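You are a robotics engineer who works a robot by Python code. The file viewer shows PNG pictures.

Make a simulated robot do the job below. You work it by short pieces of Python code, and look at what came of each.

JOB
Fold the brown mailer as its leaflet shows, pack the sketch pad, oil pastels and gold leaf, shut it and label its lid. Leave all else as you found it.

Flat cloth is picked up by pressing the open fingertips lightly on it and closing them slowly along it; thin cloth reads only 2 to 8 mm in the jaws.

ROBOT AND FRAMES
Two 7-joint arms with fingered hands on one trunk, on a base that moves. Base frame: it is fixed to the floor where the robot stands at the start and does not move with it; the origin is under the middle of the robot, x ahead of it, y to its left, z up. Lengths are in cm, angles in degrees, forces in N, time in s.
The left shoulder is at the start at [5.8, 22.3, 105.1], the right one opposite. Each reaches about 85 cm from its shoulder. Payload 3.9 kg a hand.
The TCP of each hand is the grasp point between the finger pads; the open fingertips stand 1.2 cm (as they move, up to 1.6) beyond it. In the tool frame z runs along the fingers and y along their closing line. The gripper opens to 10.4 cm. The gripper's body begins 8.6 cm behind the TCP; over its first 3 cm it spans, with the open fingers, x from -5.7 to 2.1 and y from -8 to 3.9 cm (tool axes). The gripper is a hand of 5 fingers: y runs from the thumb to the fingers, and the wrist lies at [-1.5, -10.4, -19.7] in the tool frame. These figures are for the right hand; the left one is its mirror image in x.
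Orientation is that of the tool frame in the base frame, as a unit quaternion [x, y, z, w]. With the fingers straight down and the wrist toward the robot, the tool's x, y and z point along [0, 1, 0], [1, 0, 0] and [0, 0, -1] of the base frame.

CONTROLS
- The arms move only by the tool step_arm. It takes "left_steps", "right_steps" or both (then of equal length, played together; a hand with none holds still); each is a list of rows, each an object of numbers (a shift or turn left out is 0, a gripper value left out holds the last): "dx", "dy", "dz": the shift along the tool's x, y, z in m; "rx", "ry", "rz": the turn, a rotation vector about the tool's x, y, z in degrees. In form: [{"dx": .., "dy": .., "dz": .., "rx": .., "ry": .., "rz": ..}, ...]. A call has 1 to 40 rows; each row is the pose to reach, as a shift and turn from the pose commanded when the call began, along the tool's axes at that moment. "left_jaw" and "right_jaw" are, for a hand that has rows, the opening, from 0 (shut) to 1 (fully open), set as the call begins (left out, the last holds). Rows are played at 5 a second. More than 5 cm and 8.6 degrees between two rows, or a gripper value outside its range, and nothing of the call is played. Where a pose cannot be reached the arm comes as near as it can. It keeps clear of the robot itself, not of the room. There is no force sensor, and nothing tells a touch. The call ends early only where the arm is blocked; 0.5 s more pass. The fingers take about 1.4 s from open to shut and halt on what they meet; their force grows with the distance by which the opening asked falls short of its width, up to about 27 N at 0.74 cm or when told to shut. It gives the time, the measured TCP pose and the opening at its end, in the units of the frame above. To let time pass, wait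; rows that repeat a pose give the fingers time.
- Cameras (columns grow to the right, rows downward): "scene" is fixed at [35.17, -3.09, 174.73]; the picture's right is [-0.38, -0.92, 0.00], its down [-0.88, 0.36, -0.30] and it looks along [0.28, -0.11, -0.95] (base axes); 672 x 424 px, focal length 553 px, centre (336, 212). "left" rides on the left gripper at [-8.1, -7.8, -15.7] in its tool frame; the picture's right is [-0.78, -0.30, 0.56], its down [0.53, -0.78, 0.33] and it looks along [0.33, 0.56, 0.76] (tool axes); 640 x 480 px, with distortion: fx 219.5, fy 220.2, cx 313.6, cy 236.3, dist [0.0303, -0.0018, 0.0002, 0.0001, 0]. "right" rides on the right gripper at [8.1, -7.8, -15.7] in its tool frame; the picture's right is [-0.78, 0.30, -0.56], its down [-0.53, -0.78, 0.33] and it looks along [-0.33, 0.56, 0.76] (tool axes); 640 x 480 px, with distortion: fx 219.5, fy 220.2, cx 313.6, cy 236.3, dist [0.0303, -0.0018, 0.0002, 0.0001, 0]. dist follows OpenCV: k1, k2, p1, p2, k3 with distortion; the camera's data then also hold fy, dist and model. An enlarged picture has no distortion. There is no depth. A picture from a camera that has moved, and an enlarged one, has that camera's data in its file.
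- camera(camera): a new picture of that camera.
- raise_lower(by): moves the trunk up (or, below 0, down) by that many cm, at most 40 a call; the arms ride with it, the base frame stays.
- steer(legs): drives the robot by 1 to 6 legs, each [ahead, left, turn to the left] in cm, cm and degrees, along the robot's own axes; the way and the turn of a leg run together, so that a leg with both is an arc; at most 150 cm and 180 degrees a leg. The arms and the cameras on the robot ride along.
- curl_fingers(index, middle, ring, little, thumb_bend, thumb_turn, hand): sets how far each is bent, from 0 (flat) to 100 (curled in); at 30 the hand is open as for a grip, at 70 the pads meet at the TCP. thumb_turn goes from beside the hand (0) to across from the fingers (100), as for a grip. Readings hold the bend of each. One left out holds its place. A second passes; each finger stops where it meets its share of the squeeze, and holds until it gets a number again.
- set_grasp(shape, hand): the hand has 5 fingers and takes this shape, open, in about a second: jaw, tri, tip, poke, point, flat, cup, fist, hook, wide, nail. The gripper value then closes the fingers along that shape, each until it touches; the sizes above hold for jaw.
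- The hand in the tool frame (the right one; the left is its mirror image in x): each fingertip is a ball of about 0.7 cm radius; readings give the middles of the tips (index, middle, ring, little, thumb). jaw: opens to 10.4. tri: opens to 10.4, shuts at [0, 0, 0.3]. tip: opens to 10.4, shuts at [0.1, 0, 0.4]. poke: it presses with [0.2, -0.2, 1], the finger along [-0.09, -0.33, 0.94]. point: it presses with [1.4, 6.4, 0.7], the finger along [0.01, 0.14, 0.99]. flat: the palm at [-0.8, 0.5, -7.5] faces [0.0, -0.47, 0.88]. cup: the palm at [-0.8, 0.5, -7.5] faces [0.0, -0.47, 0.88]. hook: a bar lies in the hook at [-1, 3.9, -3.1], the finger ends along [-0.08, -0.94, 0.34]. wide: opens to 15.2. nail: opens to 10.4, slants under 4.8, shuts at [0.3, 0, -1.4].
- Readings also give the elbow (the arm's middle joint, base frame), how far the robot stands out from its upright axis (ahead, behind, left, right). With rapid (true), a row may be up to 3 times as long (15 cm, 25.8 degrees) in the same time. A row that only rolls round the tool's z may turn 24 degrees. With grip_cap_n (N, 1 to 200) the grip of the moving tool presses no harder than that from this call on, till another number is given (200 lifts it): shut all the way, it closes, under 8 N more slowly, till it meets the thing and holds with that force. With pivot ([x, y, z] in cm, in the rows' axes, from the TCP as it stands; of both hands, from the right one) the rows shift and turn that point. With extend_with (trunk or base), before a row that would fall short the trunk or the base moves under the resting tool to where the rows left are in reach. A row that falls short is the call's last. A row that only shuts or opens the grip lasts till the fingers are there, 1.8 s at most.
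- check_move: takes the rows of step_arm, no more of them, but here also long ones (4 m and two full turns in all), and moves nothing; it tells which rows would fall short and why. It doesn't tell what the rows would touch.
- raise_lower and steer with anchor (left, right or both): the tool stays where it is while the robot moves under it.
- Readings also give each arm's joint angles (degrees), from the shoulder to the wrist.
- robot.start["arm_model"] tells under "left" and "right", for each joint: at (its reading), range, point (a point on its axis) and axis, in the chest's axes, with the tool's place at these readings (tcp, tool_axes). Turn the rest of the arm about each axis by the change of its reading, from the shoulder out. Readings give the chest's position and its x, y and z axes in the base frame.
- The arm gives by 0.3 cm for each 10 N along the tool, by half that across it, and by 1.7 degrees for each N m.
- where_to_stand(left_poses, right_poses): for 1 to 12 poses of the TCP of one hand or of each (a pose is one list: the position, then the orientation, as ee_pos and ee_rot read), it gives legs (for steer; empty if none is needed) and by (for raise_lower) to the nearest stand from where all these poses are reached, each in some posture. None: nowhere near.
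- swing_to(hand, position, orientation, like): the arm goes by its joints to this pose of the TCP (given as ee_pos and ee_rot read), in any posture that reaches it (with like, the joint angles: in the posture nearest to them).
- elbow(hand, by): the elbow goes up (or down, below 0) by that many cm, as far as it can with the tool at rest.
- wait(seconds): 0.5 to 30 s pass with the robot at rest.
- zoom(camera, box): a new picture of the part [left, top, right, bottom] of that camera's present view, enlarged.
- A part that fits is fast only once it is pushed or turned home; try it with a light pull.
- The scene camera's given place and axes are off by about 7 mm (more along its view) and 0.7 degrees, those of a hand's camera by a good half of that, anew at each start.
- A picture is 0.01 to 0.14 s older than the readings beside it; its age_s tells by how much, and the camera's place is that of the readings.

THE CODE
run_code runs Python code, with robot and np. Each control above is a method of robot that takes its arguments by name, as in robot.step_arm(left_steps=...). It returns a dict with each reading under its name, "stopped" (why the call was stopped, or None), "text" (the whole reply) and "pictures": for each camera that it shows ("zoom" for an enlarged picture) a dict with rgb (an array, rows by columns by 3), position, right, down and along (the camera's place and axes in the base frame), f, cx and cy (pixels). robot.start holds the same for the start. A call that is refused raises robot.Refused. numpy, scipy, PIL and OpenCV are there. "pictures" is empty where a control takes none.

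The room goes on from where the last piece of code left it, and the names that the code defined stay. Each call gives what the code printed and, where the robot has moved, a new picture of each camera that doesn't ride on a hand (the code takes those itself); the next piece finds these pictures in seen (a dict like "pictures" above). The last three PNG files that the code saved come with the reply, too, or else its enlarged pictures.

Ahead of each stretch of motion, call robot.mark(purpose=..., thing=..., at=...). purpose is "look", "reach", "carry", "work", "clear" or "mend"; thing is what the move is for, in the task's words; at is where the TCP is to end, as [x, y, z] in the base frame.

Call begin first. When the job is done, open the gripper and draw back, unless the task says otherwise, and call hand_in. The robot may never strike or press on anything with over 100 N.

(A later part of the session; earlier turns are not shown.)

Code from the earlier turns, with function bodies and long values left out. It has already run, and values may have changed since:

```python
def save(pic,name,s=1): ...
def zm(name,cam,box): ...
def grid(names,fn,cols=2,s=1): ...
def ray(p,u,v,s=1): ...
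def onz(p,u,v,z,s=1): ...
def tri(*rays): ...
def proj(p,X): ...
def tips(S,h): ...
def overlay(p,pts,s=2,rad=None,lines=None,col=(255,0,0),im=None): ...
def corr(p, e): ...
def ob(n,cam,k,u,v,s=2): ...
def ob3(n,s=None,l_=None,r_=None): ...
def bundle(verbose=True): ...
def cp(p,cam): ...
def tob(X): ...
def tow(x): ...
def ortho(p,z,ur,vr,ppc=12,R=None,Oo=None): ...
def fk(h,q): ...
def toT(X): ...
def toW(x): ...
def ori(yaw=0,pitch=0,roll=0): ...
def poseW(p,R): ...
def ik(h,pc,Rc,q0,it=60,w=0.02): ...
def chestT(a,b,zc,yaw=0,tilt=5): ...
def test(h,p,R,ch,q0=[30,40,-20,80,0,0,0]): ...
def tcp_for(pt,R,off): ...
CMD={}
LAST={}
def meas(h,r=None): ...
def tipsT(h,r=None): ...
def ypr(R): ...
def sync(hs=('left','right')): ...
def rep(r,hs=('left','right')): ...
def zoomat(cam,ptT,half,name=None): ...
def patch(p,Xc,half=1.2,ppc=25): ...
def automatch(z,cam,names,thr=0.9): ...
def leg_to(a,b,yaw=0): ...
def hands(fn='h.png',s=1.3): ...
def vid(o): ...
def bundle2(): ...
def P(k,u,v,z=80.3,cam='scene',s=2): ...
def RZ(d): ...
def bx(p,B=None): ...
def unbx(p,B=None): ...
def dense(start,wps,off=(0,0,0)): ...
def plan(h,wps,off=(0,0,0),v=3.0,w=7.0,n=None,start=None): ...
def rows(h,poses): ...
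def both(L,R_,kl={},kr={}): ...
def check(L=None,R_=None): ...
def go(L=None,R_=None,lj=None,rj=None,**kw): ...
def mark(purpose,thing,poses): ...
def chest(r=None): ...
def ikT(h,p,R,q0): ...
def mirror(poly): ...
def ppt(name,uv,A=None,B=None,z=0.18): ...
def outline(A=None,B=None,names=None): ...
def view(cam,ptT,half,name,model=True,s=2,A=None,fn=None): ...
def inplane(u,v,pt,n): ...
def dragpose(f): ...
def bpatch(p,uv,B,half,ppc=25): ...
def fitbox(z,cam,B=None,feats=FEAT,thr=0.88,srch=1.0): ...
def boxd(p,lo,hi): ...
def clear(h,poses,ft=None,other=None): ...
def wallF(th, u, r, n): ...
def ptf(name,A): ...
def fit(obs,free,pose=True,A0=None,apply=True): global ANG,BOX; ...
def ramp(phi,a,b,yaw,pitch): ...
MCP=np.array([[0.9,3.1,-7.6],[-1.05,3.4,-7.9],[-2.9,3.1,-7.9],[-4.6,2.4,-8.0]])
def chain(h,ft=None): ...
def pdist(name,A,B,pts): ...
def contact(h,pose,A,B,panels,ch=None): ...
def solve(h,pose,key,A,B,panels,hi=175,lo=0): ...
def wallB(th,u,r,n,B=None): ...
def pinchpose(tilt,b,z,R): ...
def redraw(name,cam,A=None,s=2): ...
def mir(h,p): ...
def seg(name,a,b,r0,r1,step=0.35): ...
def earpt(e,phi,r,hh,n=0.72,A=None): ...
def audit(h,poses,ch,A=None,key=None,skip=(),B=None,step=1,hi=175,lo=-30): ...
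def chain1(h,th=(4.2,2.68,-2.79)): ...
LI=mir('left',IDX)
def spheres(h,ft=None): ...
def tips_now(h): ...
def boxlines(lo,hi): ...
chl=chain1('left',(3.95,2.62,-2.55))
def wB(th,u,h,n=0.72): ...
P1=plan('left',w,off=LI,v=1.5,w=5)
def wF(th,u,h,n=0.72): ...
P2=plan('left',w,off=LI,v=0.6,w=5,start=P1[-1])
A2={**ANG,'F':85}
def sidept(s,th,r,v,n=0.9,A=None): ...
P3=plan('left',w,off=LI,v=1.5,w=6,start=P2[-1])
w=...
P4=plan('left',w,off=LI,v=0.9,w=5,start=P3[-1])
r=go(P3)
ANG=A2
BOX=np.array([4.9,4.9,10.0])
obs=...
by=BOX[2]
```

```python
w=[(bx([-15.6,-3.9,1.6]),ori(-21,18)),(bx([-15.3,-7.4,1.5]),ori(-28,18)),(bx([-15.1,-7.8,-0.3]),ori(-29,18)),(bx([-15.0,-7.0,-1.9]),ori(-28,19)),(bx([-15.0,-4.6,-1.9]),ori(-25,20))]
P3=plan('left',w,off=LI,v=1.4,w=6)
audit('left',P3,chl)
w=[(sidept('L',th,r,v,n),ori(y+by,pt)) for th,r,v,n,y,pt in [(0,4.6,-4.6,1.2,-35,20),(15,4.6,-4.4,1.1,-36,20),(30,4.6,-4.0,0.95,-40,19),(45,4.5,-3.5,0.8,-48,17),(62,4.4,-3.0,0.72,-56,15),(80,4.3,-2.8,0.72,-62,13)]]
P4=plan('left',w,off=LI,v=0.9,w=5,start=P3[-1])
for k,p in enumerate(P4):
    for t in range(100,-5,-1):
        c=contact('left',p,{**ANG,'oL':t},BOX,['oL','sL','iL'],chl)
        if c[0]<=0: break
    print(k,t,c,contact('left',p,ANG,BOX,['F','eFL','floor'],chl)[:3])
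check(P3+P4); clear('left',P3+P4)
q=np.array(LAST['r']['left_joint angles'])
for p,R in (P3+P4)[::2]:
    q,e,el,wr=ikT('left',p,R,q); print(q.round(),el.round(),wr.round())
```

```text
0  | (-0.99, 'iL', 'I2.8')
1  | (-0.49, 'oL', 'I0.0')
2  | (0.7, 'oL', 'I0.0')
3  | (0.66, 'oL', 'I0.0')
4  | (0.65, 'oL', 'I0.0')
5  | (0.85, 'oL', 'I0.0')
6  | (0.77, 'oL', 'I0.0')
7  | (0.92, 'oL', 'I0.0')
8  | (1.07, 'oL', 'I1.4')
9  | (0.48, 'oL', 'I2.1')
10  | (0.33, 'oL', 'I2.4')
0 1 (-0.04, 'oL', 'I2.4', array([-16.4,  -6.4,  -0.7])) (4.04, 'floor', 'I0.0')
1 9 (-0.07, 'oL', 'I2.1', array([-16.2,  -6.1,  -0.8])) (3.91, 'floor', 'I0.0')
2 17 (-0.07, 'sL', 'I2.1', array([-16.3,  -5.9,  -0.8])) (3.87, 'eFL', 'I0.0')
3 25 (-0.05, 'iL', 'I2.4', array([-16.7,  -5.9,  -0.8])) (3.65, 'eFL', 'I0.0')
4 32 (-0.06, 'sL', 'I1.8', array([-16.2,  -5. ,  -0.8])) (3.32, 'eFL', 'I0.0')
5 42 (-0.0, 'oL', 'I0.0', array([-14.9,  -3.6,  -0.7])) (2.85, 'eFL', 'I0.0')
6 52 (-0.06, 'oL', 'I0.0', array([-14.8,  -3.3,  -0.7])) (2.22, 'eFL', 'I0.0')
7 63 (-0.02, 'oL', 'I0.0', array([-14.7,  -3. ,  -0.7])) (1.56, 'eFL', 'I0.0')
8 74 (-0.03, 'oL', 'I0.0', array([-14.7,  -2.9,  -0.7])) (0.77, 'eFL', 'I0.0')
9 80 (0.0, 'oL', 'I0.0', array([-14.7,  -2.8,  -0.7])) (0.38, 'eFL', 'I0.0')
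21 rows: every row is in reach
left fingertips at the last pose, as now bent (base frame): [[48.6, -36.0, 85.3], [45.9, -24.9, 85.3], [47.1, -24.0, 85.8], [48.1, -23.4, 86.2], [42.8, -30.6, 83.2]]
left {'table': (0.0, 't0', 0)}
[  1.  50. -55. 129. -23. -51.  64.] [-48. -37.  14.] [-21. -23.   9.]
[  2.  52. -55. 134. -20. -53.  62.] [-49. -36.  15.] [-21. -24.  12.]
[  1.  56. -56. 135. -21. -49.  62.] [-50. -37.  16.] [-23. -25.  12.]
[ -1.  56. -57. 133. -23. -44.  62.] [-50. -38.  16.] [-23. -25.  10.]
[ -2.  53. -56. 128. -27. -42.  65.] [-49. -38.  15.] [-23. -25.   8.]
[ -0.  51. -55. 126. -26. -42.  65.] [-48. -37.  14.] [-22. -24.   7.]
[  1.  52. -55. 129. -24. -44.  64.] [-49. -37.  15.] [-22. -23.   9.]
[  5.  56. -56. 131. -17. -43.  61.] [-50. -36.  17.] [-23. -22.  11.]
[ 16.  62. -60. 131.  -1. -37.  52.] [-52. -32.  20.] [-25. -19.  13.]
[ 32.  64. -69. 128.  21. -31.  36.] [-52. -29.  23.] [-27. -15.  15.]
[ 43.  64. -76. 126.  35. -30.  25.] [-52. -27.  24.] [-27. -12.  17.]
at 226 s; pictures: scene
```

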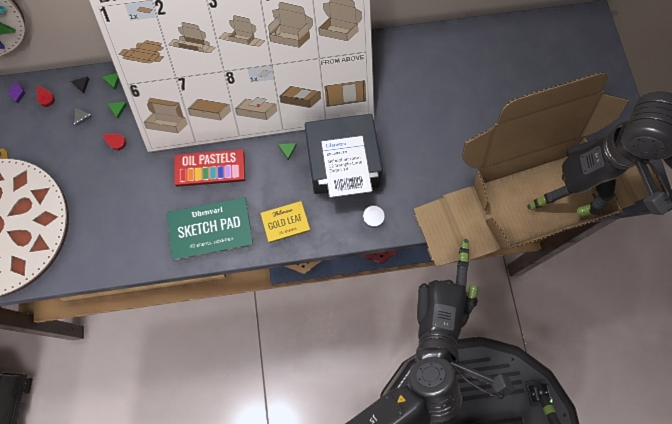

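```python
t0=CMD['left'][0]+CMD['left'][1]@LI
w=[(np.r_[t0[:2],1.7],CMD['left'][1]),(bx([-15.3,-7.5,1.7]),ori(-28,18)),(bx([-15.1,-8.0,-0.3]),ori(-29,18)),(bx([-15.0,-7.2,-2.1]),ori(-28,19)),(bx([-15.0,-4.6,-2.1]),ori(-25,20))]
P3=plan('left',w,off=LI,v=1.3,w=6)
pr=(CMD['right'][0]+[0,0,-0.25],CMD['right'][1])
mark('mend','left side panel of the mailer: get the finger under it',P3)
r=go(P3,[pr]*len(P3)); print(r['left_fingertips'][0],unbx(tipsT('left'))[0],r['right_fingertips'][0],unbx(tipsT('right'))[0])
view('scene',[0,3,2],120,'a'); view('left',bx([-13,-4,1]),150,'c')
```

```text
t 228.7
left [-14.06  -9.27  -7.6 ] [-25.   19.9  -0.1] w 5.95 err [-0.2  -0.11  0.08] 0.1deg q [ -1.  52. -55. 127. -27. -42.  66.] elb [-48. -38.  15.]
right [13.5   4.56  3.3 ] [ 85.9 -30.6   0. ] w 6.13 err [-0.34  0.28  0.44] 2.4deg q [ 58.  28. -60.  93.  64. -97. -32.] elb [ 35. -13.  20.]
[-1.21, 9.63, -2.53] [-15.22  -4.65  -1.93] [1.23, 9.84, -2.65] [-1.16 -0.7   0.58]
at 229 s; pictures: scene, a.png, c.png
```

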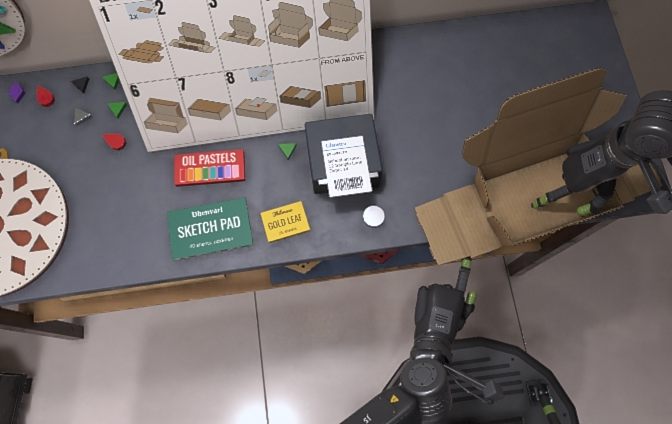

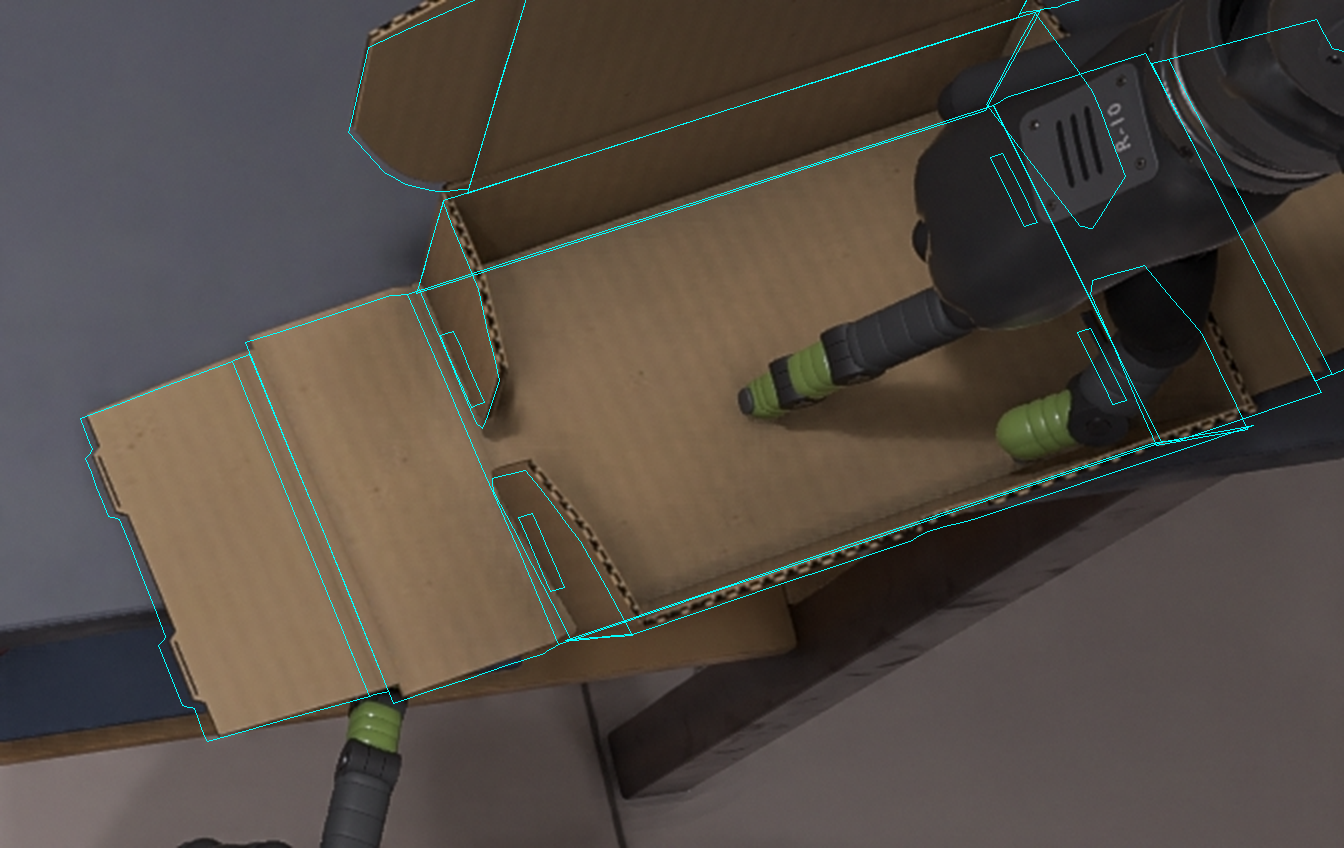

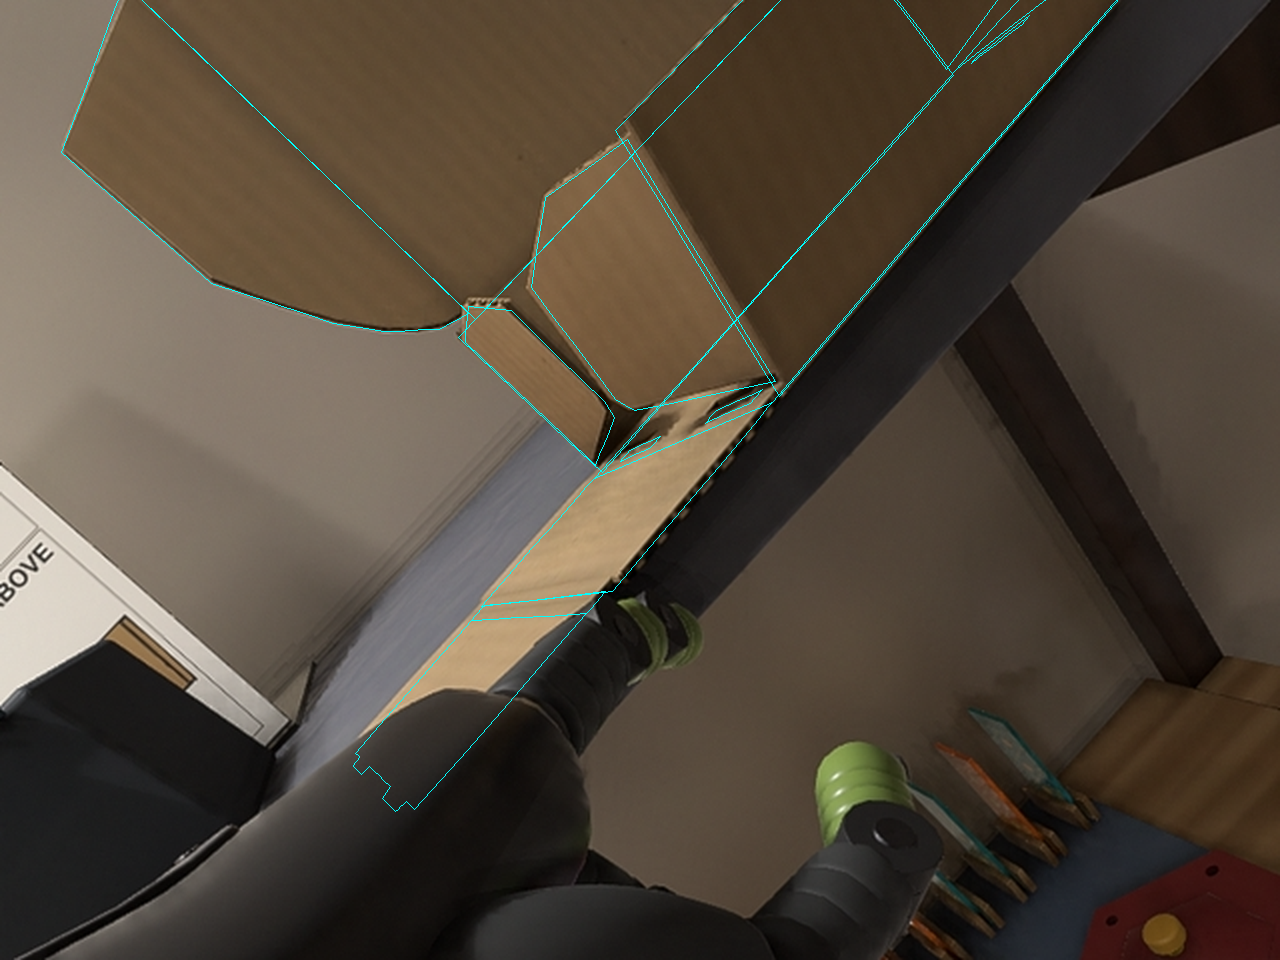

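```python
BOX=np.array([4.9,5.2,10.8]); by=BOX[2]
w=[(sidept('L',th,r,v,n),ori(y+by,pt)) for th,r,v,n,y,pt in [(0,4.6,-4.7,1.2,-35,20),(15,4.6,-4.4,1.1,-36,20),(30,4.6,-4.0,0.95,-40,19),(45,4.5,-3.4,0.8,-48,17),(62,4.4,-2.8,0.72,-56,15),(82,4.3,-2.5,0.72,-62,13)]]
P4=plan('left',w,off=LI,v=0.8,w=5)
w=[(sidept('L',55,4.4,-3.0,0.8),ori(-62+by,14)),(sidept('L',30,4.5,-4.8,1.0),ori(-62+by,16)),(bx([-15.6,-8.2,2.0]),ori(-64+by,18))]
P5=plan('left',w,off=LI,v=1.4,w=5,start=P4[-1])
for k,p in enumerate(P5):
    for t in range(100,-5,-1):
        c=contact('left',p,{**ANG,'oL':t},BOX,['oL','sL','iL'],chl)
        if c[0]<=0: break
    print(k,t,c)
def forkR(s,p): return ori((-90 if s=='L' else 90)+BOX[2],p)
def wallpt(s,x,z,v): return bx([(-10.36+x) if s=='L' else (10.36-x),v,z])
def FO(w): return np.array([0,0.7+w/2,0.75])
W0=4.2; VT=-1.2
P6=plan('left',[(wallpt('L',-12.5,3.0,-7.5),forkR('L',28)),(wallpt('L',-12.0,5.3,-3.5),forkR('L',33)),(wallpt('L',-11.2,5.5,VT),forkR('L',34))],off=FO(W0),v=2,w=5,start=P5[-1])
t=check(P4+P5+P6); clear('left',P4+P5)
FJ=lambda w:np.array([[-0.6,0.7+w/2,0.75],[1.1,0.7+w/2,0.8],[2.8,0.8+w/2,0.4],[4.3,0.9+w/2,-1.2],[0,-0.8-w/2,0.7]])
clear('left',P6,ft=FJ(W0)); print(unbx(np.array([p for p,_ in P6])).round(1))
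```

```text
0 74 (-0.0, 'oL', 'I0.0', array([-14.6,  -2.6,  -0.7]))
1 57 (-0.03, 'oL', 'I0.0', array([-14.7,  -2.9,  -0.7]))
2 45 (0.0, 'oL', 'I0.0', array([-14.7,  -3.6,  -0.7]))
3 33 (-0.01, 'oL', 'I0.0', array([-14.8,  -4.4,  -0.7]))
4 27 (-0.04, 'iL', 'I1.8', array([-16.7,  -6. ,  -0.8]))
5 26 (-0.07, 'oL', 'I0.0', array([-15.4,  -6.5,  -0.6]))
6 -4 (1.68, 'iL', 'Rm0.0', array([-23.8,  -7.2,   1. ]))
7 -4 (2.11, 'iL', 'Rm0.0', array([-23.9,  -7.7,   1.1]))
31 rows: every row is in reach
left fingertips at the last pose, as now bent (base frame): [[49.1, -30.3, 92.2], [51.9, -20.1, 89.1], [53.5, -19.7, 89.5], [54.6, -19.5, 89.7], [46.5, -24.2, 88.5]]
left {'table': (0.5, 'p3', 14)}
left {'table': (1.8, 't4', 10), 'disc': (4.6, 't4', 10)}
[[-23.8 -10.5  -2.8]
 [-24.2 -10.   -1.9]
 [-24.6  -9.4  -1. ]
 [-24.9  -8.9  -0.1]
 [-25.2  -8.3   0.9]
 [-25.5  -7.8   1.8]
 [-25.6  -6.9   2.7]
 [-25.4  -5.3   3.5]
 [-25.1  -3.7   4.3]
 [-24.6  -2.    4.5]
 [-24.3  -1.2   4.6]]
at 229 s; pictures: scene
```

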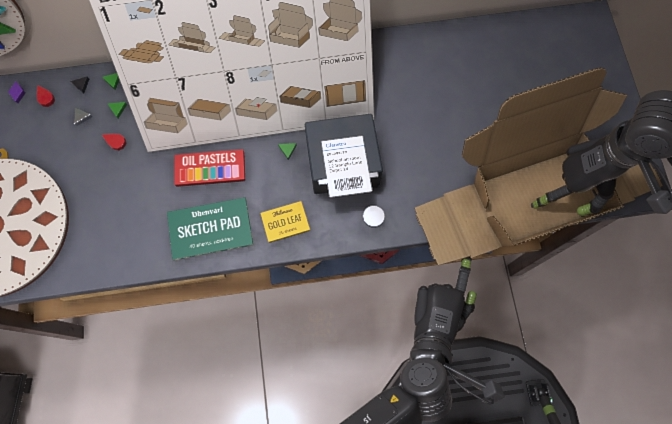

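```python
w=[(sidept('L',58,4.4,-3.3,0.8),ori(-60+by,12)),(sidept('L',38,4.5,-5.2,0.95),ori(-58+by,12)),(bx([-15.2,-8.6,3.0]),ori(-60+by,14))]
P5=plan('left',w,off=LI,v=1.4,w=5,start=P4[-1]); clear('left',P4+P5)
mark('work','left outer wall of the mailer',P4)
r=go(P4); print(unbx(tipsT('left'))[0])
view('scene',[0,3,4],120,'b',A={**ANG,'oL':80})
r=go(P5)
ANG={**ANG,'oL':38}
view('scene',[0,3,4],120,'a'); view('right',bx([-12,0,3]),170,'c')
```

```text
left {'table': (1.2, 't0', 3)}
t 231.7
left [-13.85  -4.2   -0.18] [-50.9  13.   -0.2] w 6.72 err [-0.02 -0.18  0.1 ] 0.3deg q [ 41.  63. -74. 126.  35. -31.  25.] elb [-52. -27.  24.]
right [13.54  4.52  3.32] [ 85.9 -30.9   0.1] w 6.27 err [-0.3   0.24  0.46] 2.1deg q [ 58.  28. -60.  93.  64. -97. -32.] elb [ 35. -13.  20.]
[-11.67  -2.19   5.36]
t 234.7
left [-15.82 -10.92  -1.69] [-48.9  13.9  -0.2] w 6.0 err [-0.02 -0.06  0.  ] 0.3deg q [ 25.  71. -69. 134.  12. -28.  40.] elb [-54. -32.  25.]
right [13.6   4.45  3.12] [ 85.9 -31.3   0.1] w 6.46 err [-0.24  0.16  0.26] 1.7deg q [ 58.  28. -60.  93.  63. -97. -32.] elb [ 35. -13.  20.]
at 235 s; pictures: scene, b.png, a.png, c.png
```

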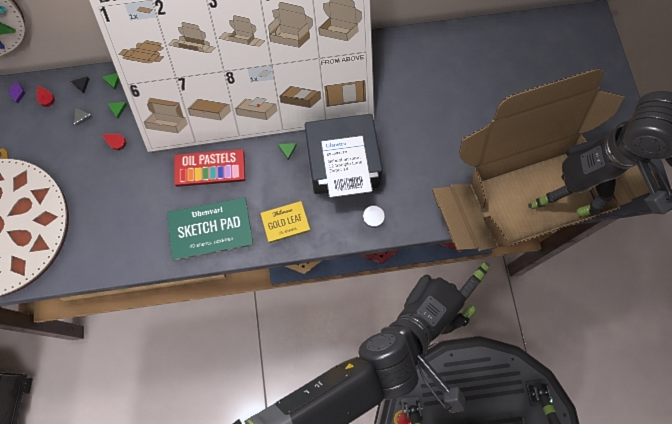

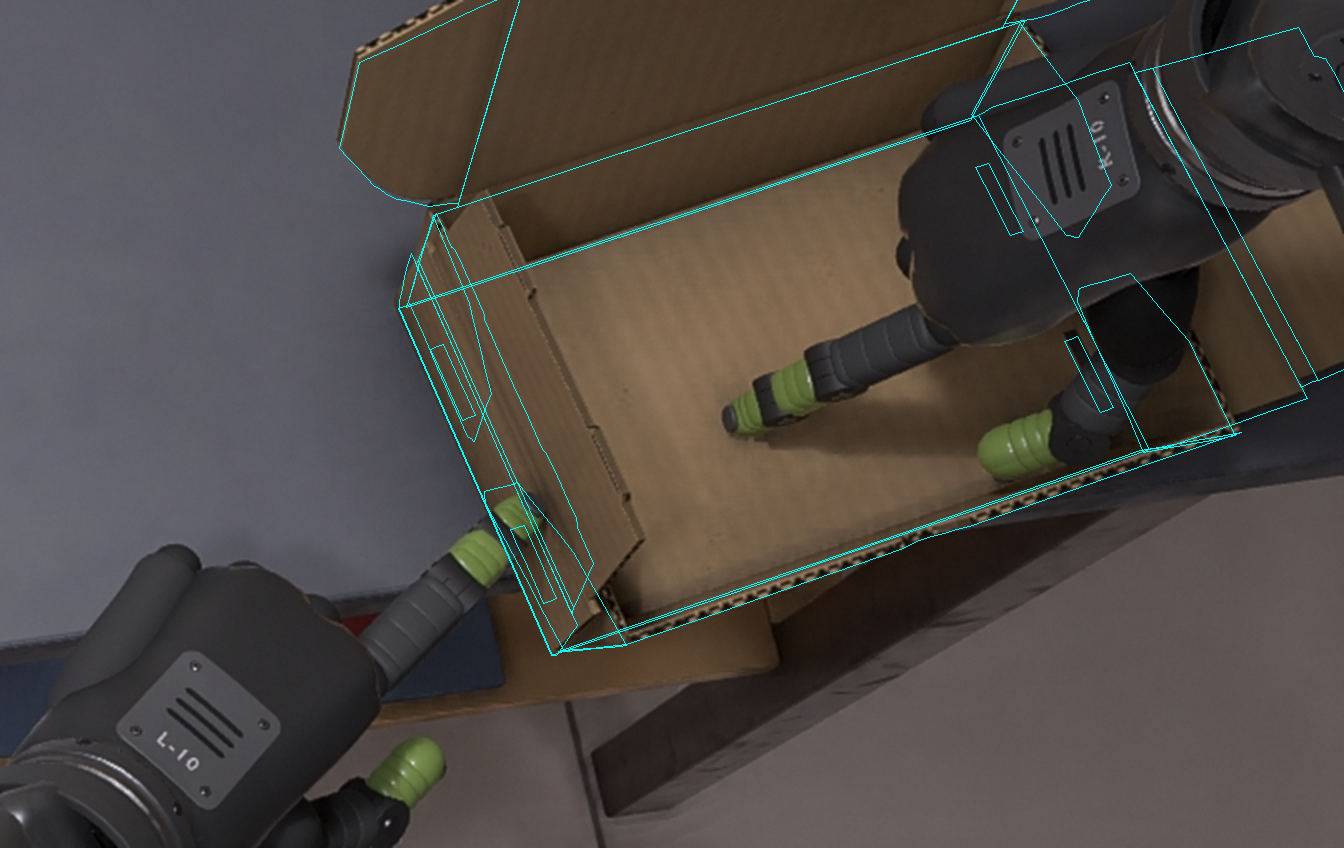

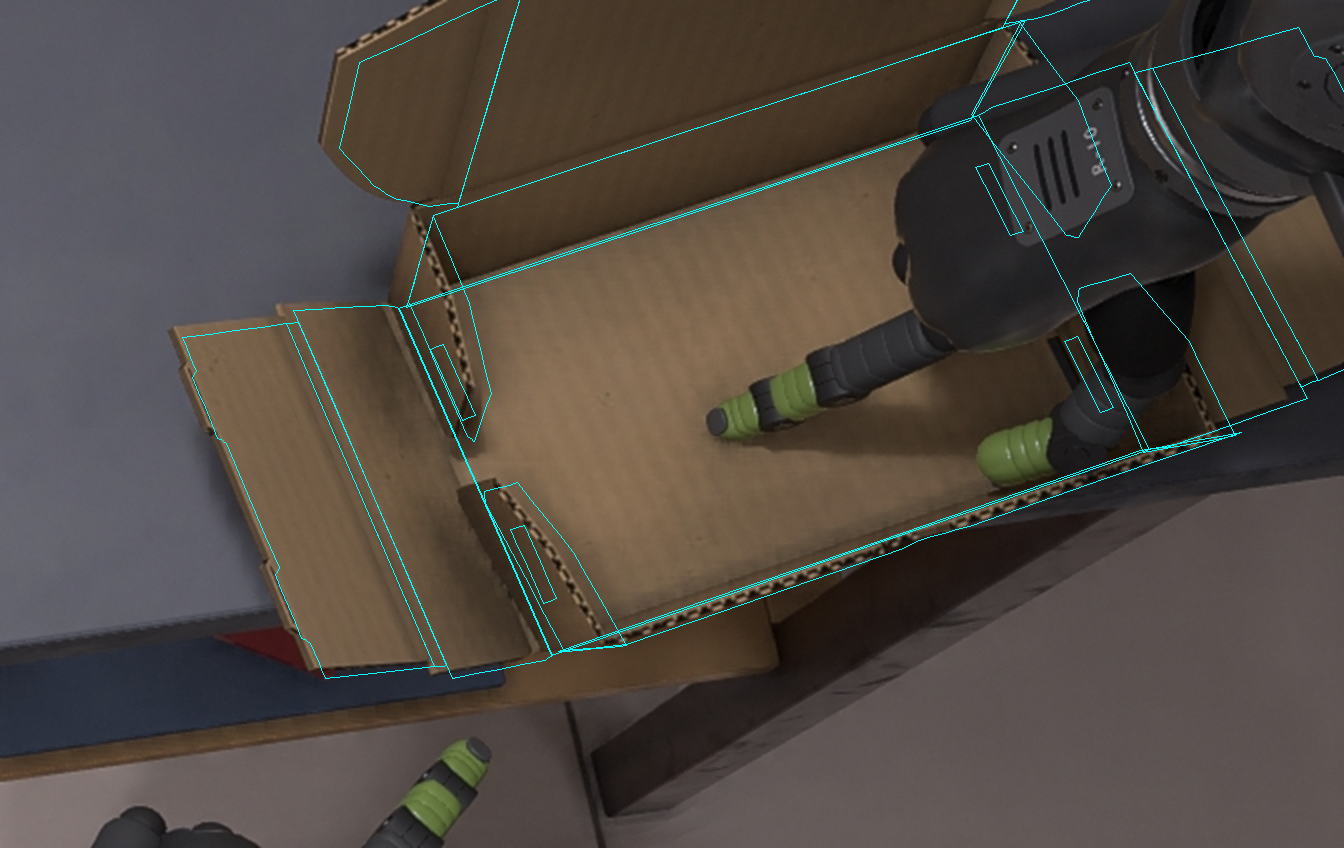

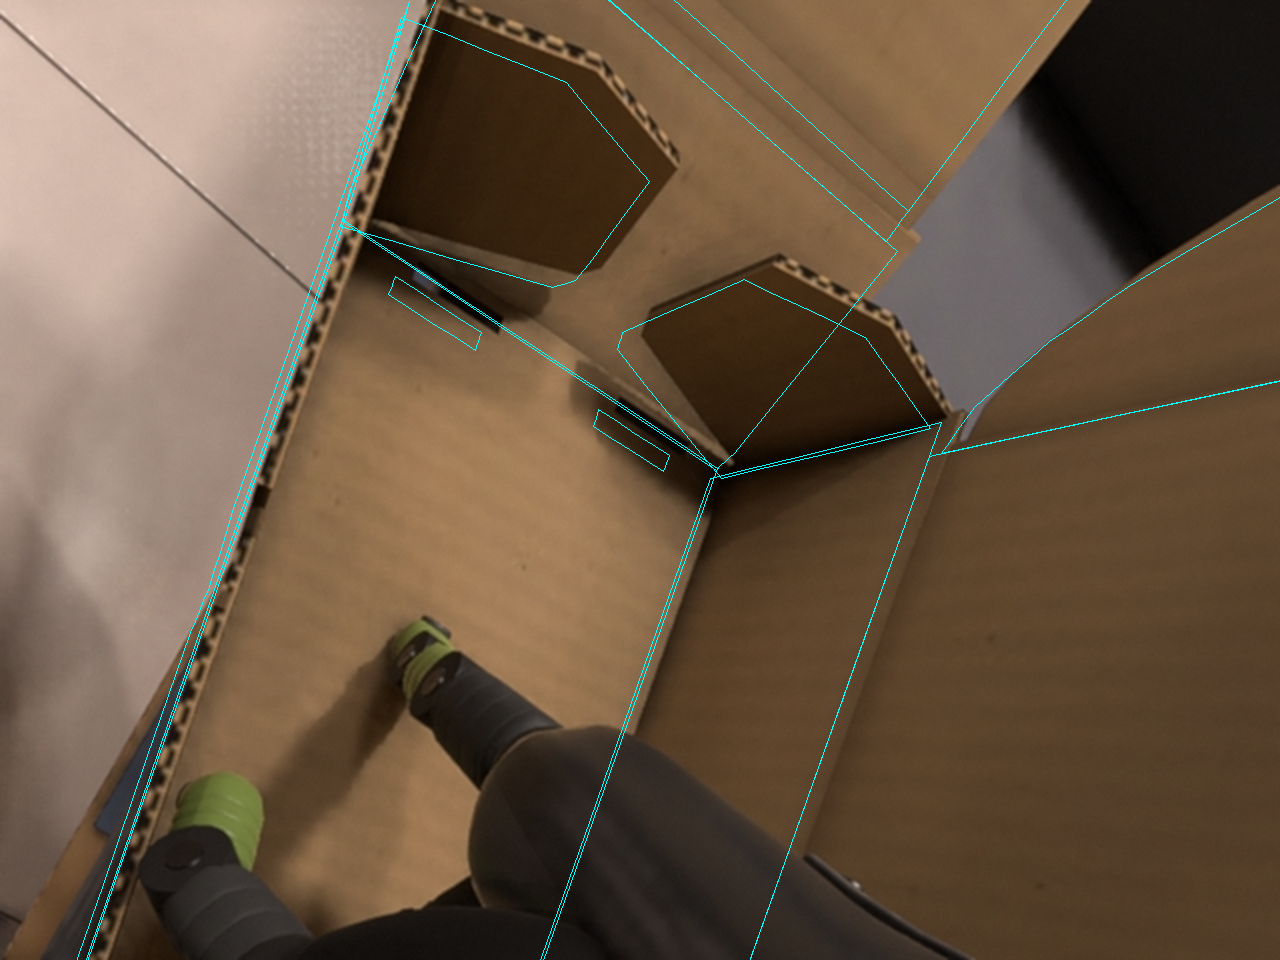

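```python
obs=[('a','scene','F',(-10.1,-11.57),607,641,0.09),('a','scene','F',(10.1,-11.57),1219,436,0.09),('a','scene','eBL',(-10.08,11.36),415,208,0.09),('a','scene','wL',(-13.82,21.05),337,53,0.09),('a','scene','iL',(-21.84,5.49),170,327),('a','scene','iL',(-21.84,-5.49),311,668),('a','scene','oL',(-15.93,6.2),276,304),('a','scene','floor',(9.46,-1.92),1048,341),('a','scene','floor',(-10.36,-6.08),535,649),
('a','scene','eFL',(-15.66,-9.77),497,483,0.09),('c','right','eFL',(-15.66,-9.77),679,160,0.09),('c','right','eBL',(-15.66,9.77),778,259,0.09),('c','right','floor',(-9.46,-1.92),499,332),('c','right','floor',(-9.46,1.92),616,410),('c','right','oL',(-15.93,6.2),920,238)]
fit(obs,['F','B','eFL','eBL','oL']); by=BOX[2]; print(unbx(tipsT('right'))[0])
def inner(psi,r,n=0.8):
    a=np.radians(psi); return (0.62*np.sin(a/2)+r*np.sin(a)-n*np.cos(a), 5.66+0.62*np.cos(a/2)+r*np.cos(a)+n*np.sin(a))
def chainJ(h,w):
    "jaw at opening w"
    out=[]; T_=FJ(w)*[-1,1,1]
    for i in range(4):
        m=MCP[i]; t=T_[i]; d=t-m; nrm=np.array([0,d[2],-d[1]])/np.linalg.norm(d[1:]); bulge=np.interp(w,[0,10.4],[2.3,1.0])
        p=m+0.52*d+bulge*nrm; q=m+0.8*d+0.6*bulge*nrm
        out+=seg('IMRL'[i]+'d',t,q,0.72,0.85)+seg('IMRL'[i]+'m',q,p,0.85,0.95)+seg('IMRL'[i]+'p',p,m,0.95,1.15)
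    t=T_[4]; k=t+[0.2,-1.0,-2.6]; out+=seg('Ta',t,k,0.8,1.0)+seg('Tb',k,[1.0,-3.8,-9.5],1.05,2.1)
    out+=[('palm',np.array([-1.5,-1.5,-10]),2.8),('cam',np.array([8.5,-8.6,-16.8]),2.6)]
    return [(n,mir(h,c),r) for n,c,r in out]
cj=chainJ('left',W0)
P6=plan('left',[(wallpt('L',-12.6,3.4,-8.0),forkR('L',26)),(wallpt('L',-12.4,5.4,-4.0),forkR('L',33)),(wallpt('L',-11.2,5.7,VT),forkR('L',34))],off=FO(W0),v=1.8,w=5)
audit('left',P6,cj,step=2)
w=[(wallpt('L',x,z,VT),forkR('L',p)) for x,z,p in [(-9.0,6.6,34),(-6.2,8.6,34),(-3.4,9.8,34),(*inner(0,4.4),34),(*inner(22,4.4),34),(*inner(45,4.2),34),(*inner(68,3.9),34),(*inner(90,3.6),33)]]
P7=plan('left',w,off=FO(W0),v=1.0,w=5,start=P6[-1])
for k,p in enumerate(P7):
    for t in np.arange(270,0,-1.):
        A={**ANG,'oL':min(t,90),'sL':max(0,t-90)/2,'iL':max(0,t-90)/2}
        c=contact('left',p,A,BOX,['sL','iL'],[x for x in cj if x[0][0] in 'IMRL'])
        if c[0]<=0: break
    print(k,t,c,contact('left',p,A,BOX,['oL','sL','iL'],[x for x in cj if x[0][0] in 'Tp'])[:3],contact('left',p,A,BOX,['F','B','lid','wL','eFL','eBL'],cj)[:3])
check(P6+P7); clear('left',P6+P7,ft=FJ(W0))
```

```text
{'F': 77.24, 'B': 77.57, 'eFL': 81.49, 'eBL': 84.25, 'oL': 39.61} [ 4.31  5.4  10.52] res [0.12 0.08 0.18 0.06 0.03 0.03 0.07 0.11 0.16 0.11 0.12 0.16 0.17 0.19 0.08]
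[-1.26 -1.39  0.49]
0  | (3.53, 'iL', 'Lp0.0')
2  | (2.78, 'iL', 'Rp0.3')
4  | (2.3, 'iL', 'Rp0.0')
6  | (2.61, 'iL', 'Rm1.8')
8  | (2.32, 'iL', 'Mm0.3')
10  | (1.46, 'iL', 'Im0.0')
11  | (1.17, 'iL', 'Im0.0')
0 32.0 (-0.02, 'iL', 'Id0.3', array([-22.7,  -1.8,  -0.4])) (5.72, 'iL', 'Ta0.0') (9.05, 'wL', 'Lm0.0')
1 41.0 (-0.0, 'iL', 'Id1.8', array([-22.9,  -1.9,  -0.3])) (6.47, 'iL', 'Ta0.0') (8.23, 'wL', 'Lm0.0')
2 47.0 (-0.03, 'iL', 'Im0.0', array([-22.7,  -1.9,  -0.6])) (6.77, 'iL', 'Ta0.0') (7.55, 'wL', 'Lm0.0')
3 52.0 (-0.06, 'iL', 'Im0.0', array([-22.5,  -1.9,  -0.6])) (6.75, 'iL', 'Ta0.0') (6.93, 'wL', 'Lm0.0')
4 56.0 (-0.14, 'iL', 'Im0.0', array([-22.5,  -1.9,  -0.6])) (6.59, 'iL', 'Ta0.0') (6.46, 'wL', 'Lm0.0')
5 61.0 (-0.1, 'iL', 'Im0.0', array([-22.5,  -1.9,  -0.6])) (6.48, 'iL', 'Ta0.0') (6.0, 'wL', 'Ld1.0')
6 66.0 (-0.07, 'iL', 'Im0.0', array([-22.4,  -1.9,  -0.7])) (6.31, 'iL', 'Ta0.0') (5.55, 'eFL', 'Id0.0')
7 70.0 (-0.15, 'iL', 'Md1.8', array([-22.1,  -0.1,  -0.6])) (6.03, 'iL', 'Ta0.0') (5.12, 'eFL', 'Id0.0')
8 75.0 (-0.12, 'iL', 'Md1.8', array([-22.1,  -0.1,  -0.7])) (5.77, 'iL', 'Ta0.0') (4.78, 'eFL', 'Id0.0')
9 79.0 (-0.16, 'iL', 'Md1.4', array([-21.9,  -0.1,  -0.6])) (5.43, 'iL', 'Ta0.0') (4.58, 'eFL', 'Id0.0')
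10 84.0 (-0.13, 'iL', 'Md1.4', array([-22. ,  -0.1,  -0.7])) (5.12, 'iL', 'Ta0.0') (4.48, 'eFL', 'Id0.0')
11 89.0 (-0.07, 'iL', 'Md1.0', array([-21.8,  -0.1,  -0.7])) (4.79, 'iL', 'Ta0.0') (4.57, 'eFL', 'Id0.0')
12 98.0 (-0.03, 'iL', 'Md0.0', array([-20.8,  -0.1,  -0.7])) (4.19, 'iL', 'Ta0.0') (4.2, 'eFL', 'Ta0.0')
13 110.0 (-0.06, 'iL', 'Md0.0', array([-20.9,  -0.1,  -0.7])) (3.3, 'iL', 'Ta0.0') (3.35, 'eFL', 'Ta0.0')
14 122.0 (-0.01, 'iL', 'Md0.0', array([-20.7,  -0.1,  -0.7])) (2.47, 'iL', 'Ta0.0') (2.49, 'eFL', 'Ta0.0')
15 135.0 (-0.01, 'iL', 'Md0.0', array([-20.7,  -0.1,  -0.7])) (1.49, 'sL', 'Ta0.0') (1.51, 'eFL', 'Ta0.0')
16 148.0 (-0.04, 'iL', 'Md0.0', array([-20.5,  -0.1,  -0.7])) (0.66, 'oL', 'Ta0.0') (0.52, 'eFL', 'Ta0.0')
17 160.0 (-0.06, 'iL', 'Md0.0', array([-20.4,  -0.1,  -0.7])) (0.15, 'oL', 'Ta0.0') (-0.26, 'eFL', 'Ta0.0')
18 175.0 (-0.01, 'iL', 'Md0.0', array([-20.2,  -0.1,  -0.7])) (-0.06, 'oL', 'Ta0.0') (-0.56, 'eFL', 'Ta0.0')
19 181.0 (-0.04, 'iL', 'Md0.0', array([-20.2,  -0.1,  -0.7])) (-0.15, 'oL', 'Ta0.0') (-0.69, 'eFL', 'Ta0.0')
32 rows: every row is in reach
left fingertips at the last pose, as now bent (base frame): [[48.4, -45.0, 93.5], [51.3, -34.8, 90.6], [52.9, -34.5, 91.0], [54.0, -34.2, 91.3], [46.1, -39.0, 89.7]]
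left {'table': (1.8, 't4', 11), 'label': (5.9, 'k3', 11), 'disc': (4.1, 't4', 11)}
at 235 s; pictures: scene
```

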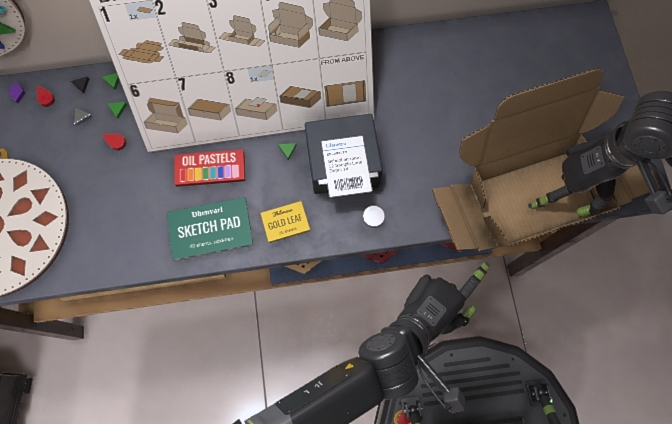

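```python
mark('reach','left side wall of the mailer',P6)
r=go(P6,lj=W0/10.4); print(np.array(r['left_fingertips']),r['left_bend'])
view('scene',[-6,3,4],130,'a'); view('right',bx([-16,0,6]),170,'c')
```

```text
t 238.3
left [-19.62  -0.3    4.78] [-79.3  34.   -0.1] w 4.18 err [-0.25 -0.09  0.02] 0.2deg q [  88.   65. -124.  100.    6.   40.   54.] elb [-52. -22.  34.]
right [13.23  4.41  3.35] [ 86.1 -30.5   0.3] w 6.05 err [-0.61  0.12  0.49] 2.5deg q [ 59.  28. -61.  93.  64. -96. -32.] elb [ 35. -13.  21.]
[[-0.62  2.78  0.37]
 [ 1.19  2.85  0.35]
 [ 2.69  2.83  0.  ]
 [ 4.37  3.08 -1.23]
 [-0.05 -2.93  0.35]] [54.0, 54.0, 54.0, 54.0, 54.0, 100.0]
at 238 s; pictures: scene, a.png, c.png
```

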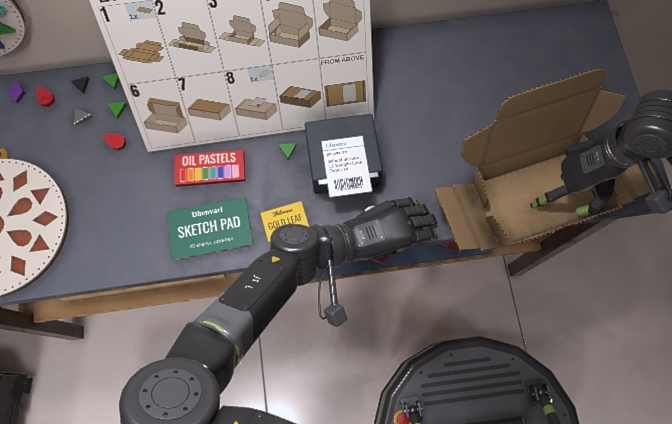

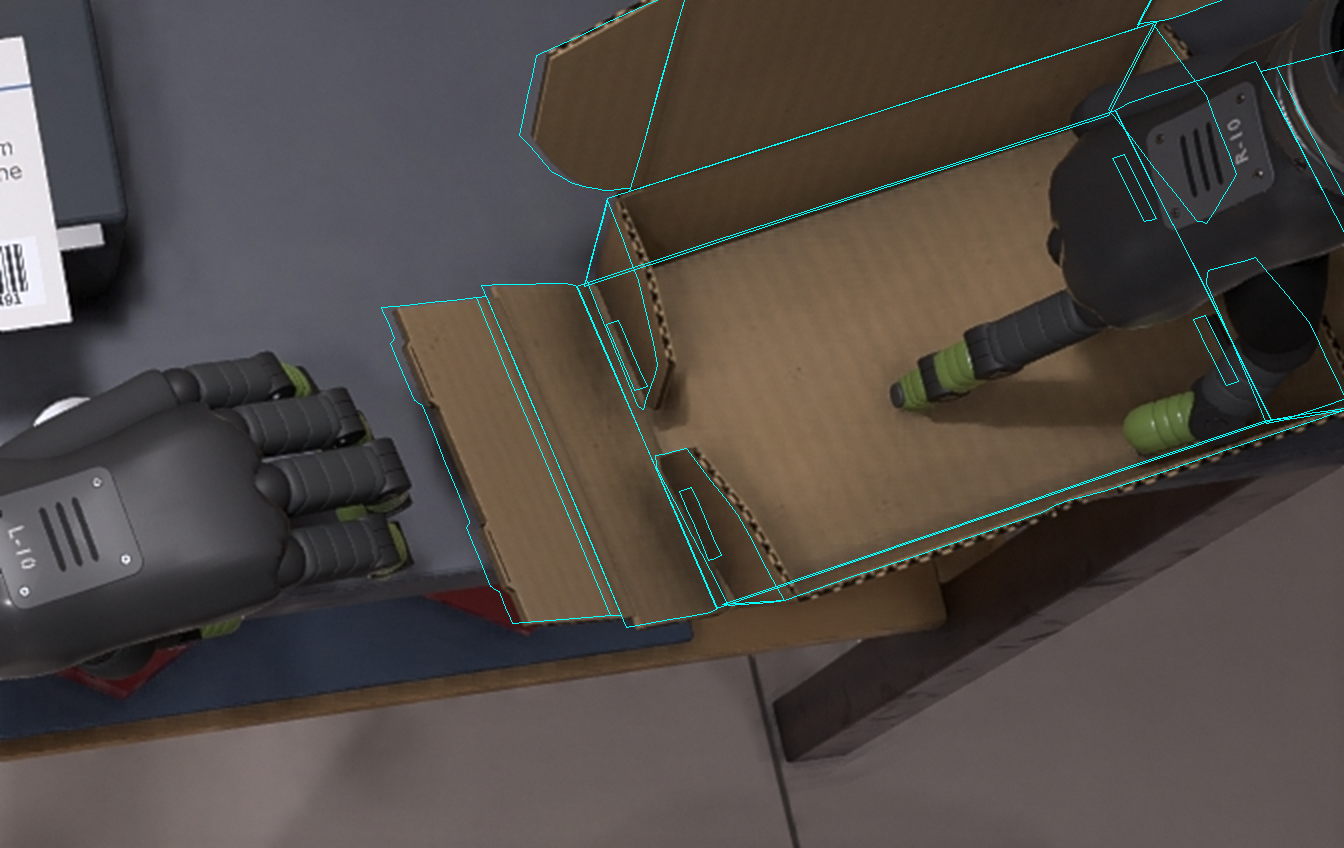

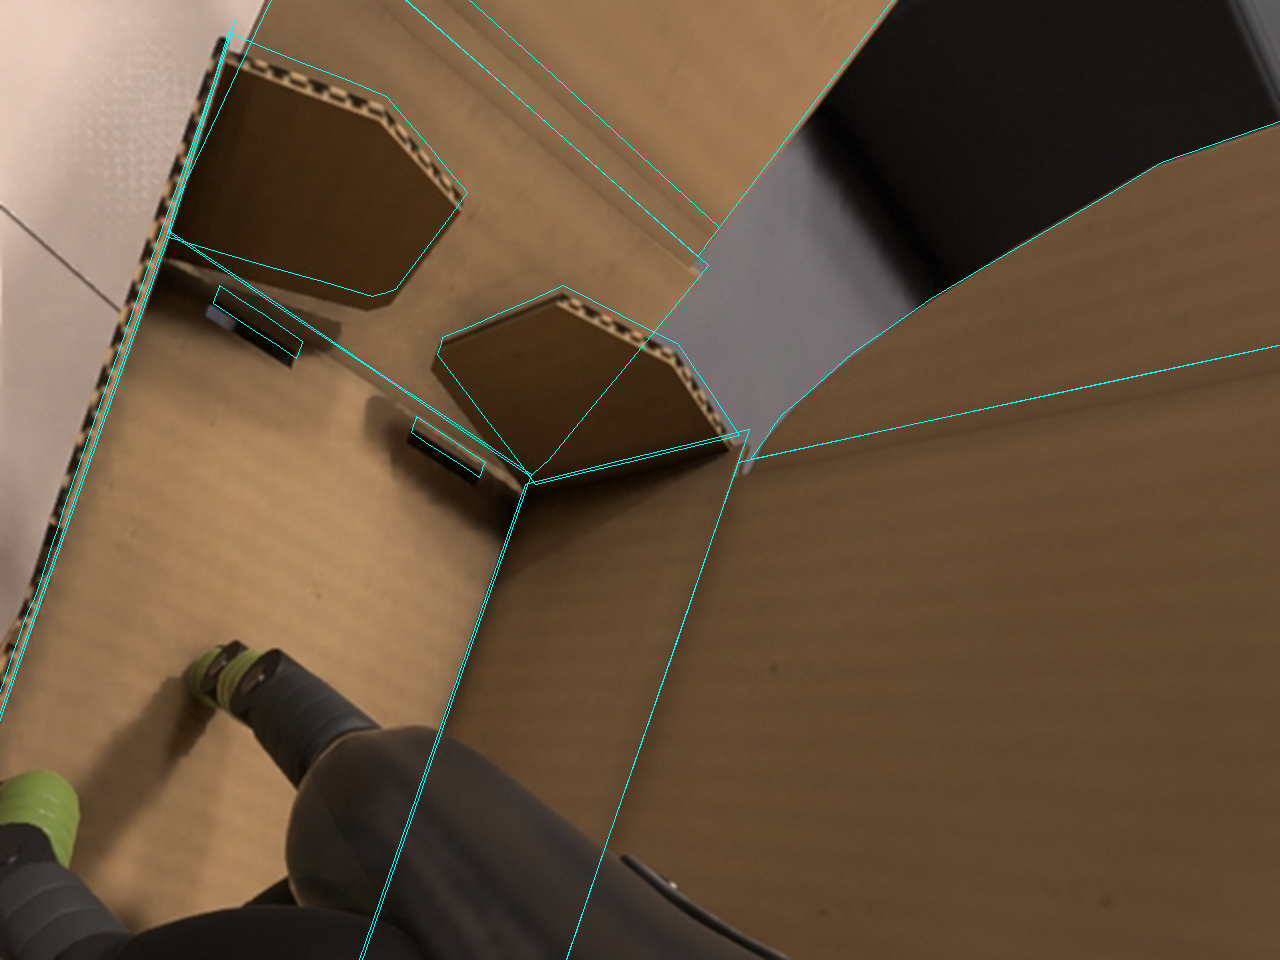

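```python
BOX=np.array([4.65,5.35,10.5]); by=BOX[2]
def FO(w): return np.array([0,0.73+w/2,0.36])
FJ=lambda w:np.array([[-0.6,0.7+w/2,0.37],[1.15,0.74+w/2,0.36],[2.7,0.75+w/2,0.0],[4.35,0.98+w/2,-1.23],[0,-0.82-w/2,0.35]])
cj=chainJ('left',W0)
w=[(wallpt('L',x,z,VT),forkR('L',p)) for x,z,p in [(-9.0,6.6,34),(-6.2,8.6,34),(-3.4,9.8,34),(*inner(0,4.4),34),(*inner(22,4.4),34),(*inner(45,4.2),34),(*inner(68,3.9),34),(*inner(90,3.6),33)]]
P7=plan('left',w,off=FO(W0),v=0.9,w=5)
t=check(P7)
if 'every row' in t:
    mark('work','left side wall of the mailer',P7)
    r=go(P7); print(unbx(tipsT('left')).round(2),unbx(tipsT('right'))[0])
    ANG={**ANG,'oL':90,'sL':45,'iL':45}
    view('scene',[-2,3,4],110,'a'); view('right',bx([-8,0,4]),170,'b'); view('left',bx([-9,-3,4]),200,'c')
```

```text
23 rows: every row is in reach
left fingertips at the last pose, as now bent (base frame): [[49.1, -41.5, 87.0], [50.8, -41.6, 87.0], [52.5, -41.5, 87.4], [54.1, -41.2, 88.5], [50.1, -36.7, 84.0]]
t 243.4
left [-3.88  2.41  5.9 ] [-79.6  33.1  -0.3] w 4.33 err [-0.01 -0.14  0.24] 0.4deg q [  83.   46. -114.  102.   10.   18.   58.] elb [-46. -14.  32.]
right [13.86  4.53  3.01] [ 86.  -31.4   0.1] w 6.7 err [0.02 0.25 0.15] 1.6deg q [ 59.  28. -61.  93.  64. -96. -32.] elb [ 35. -13.  21.]
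[[ -6.4   -1.96   7.11]
 [ -6.32  -0.28   7.2 ]
 [ -6.55   1.35   7.44]
 [ -7.     3.04   8.59]
 [-11.19  -1.38   4.01]] [-1.66 -1.    0.6 ]
at 243 s; pictures: scene, a.png, b.png, c.png
```

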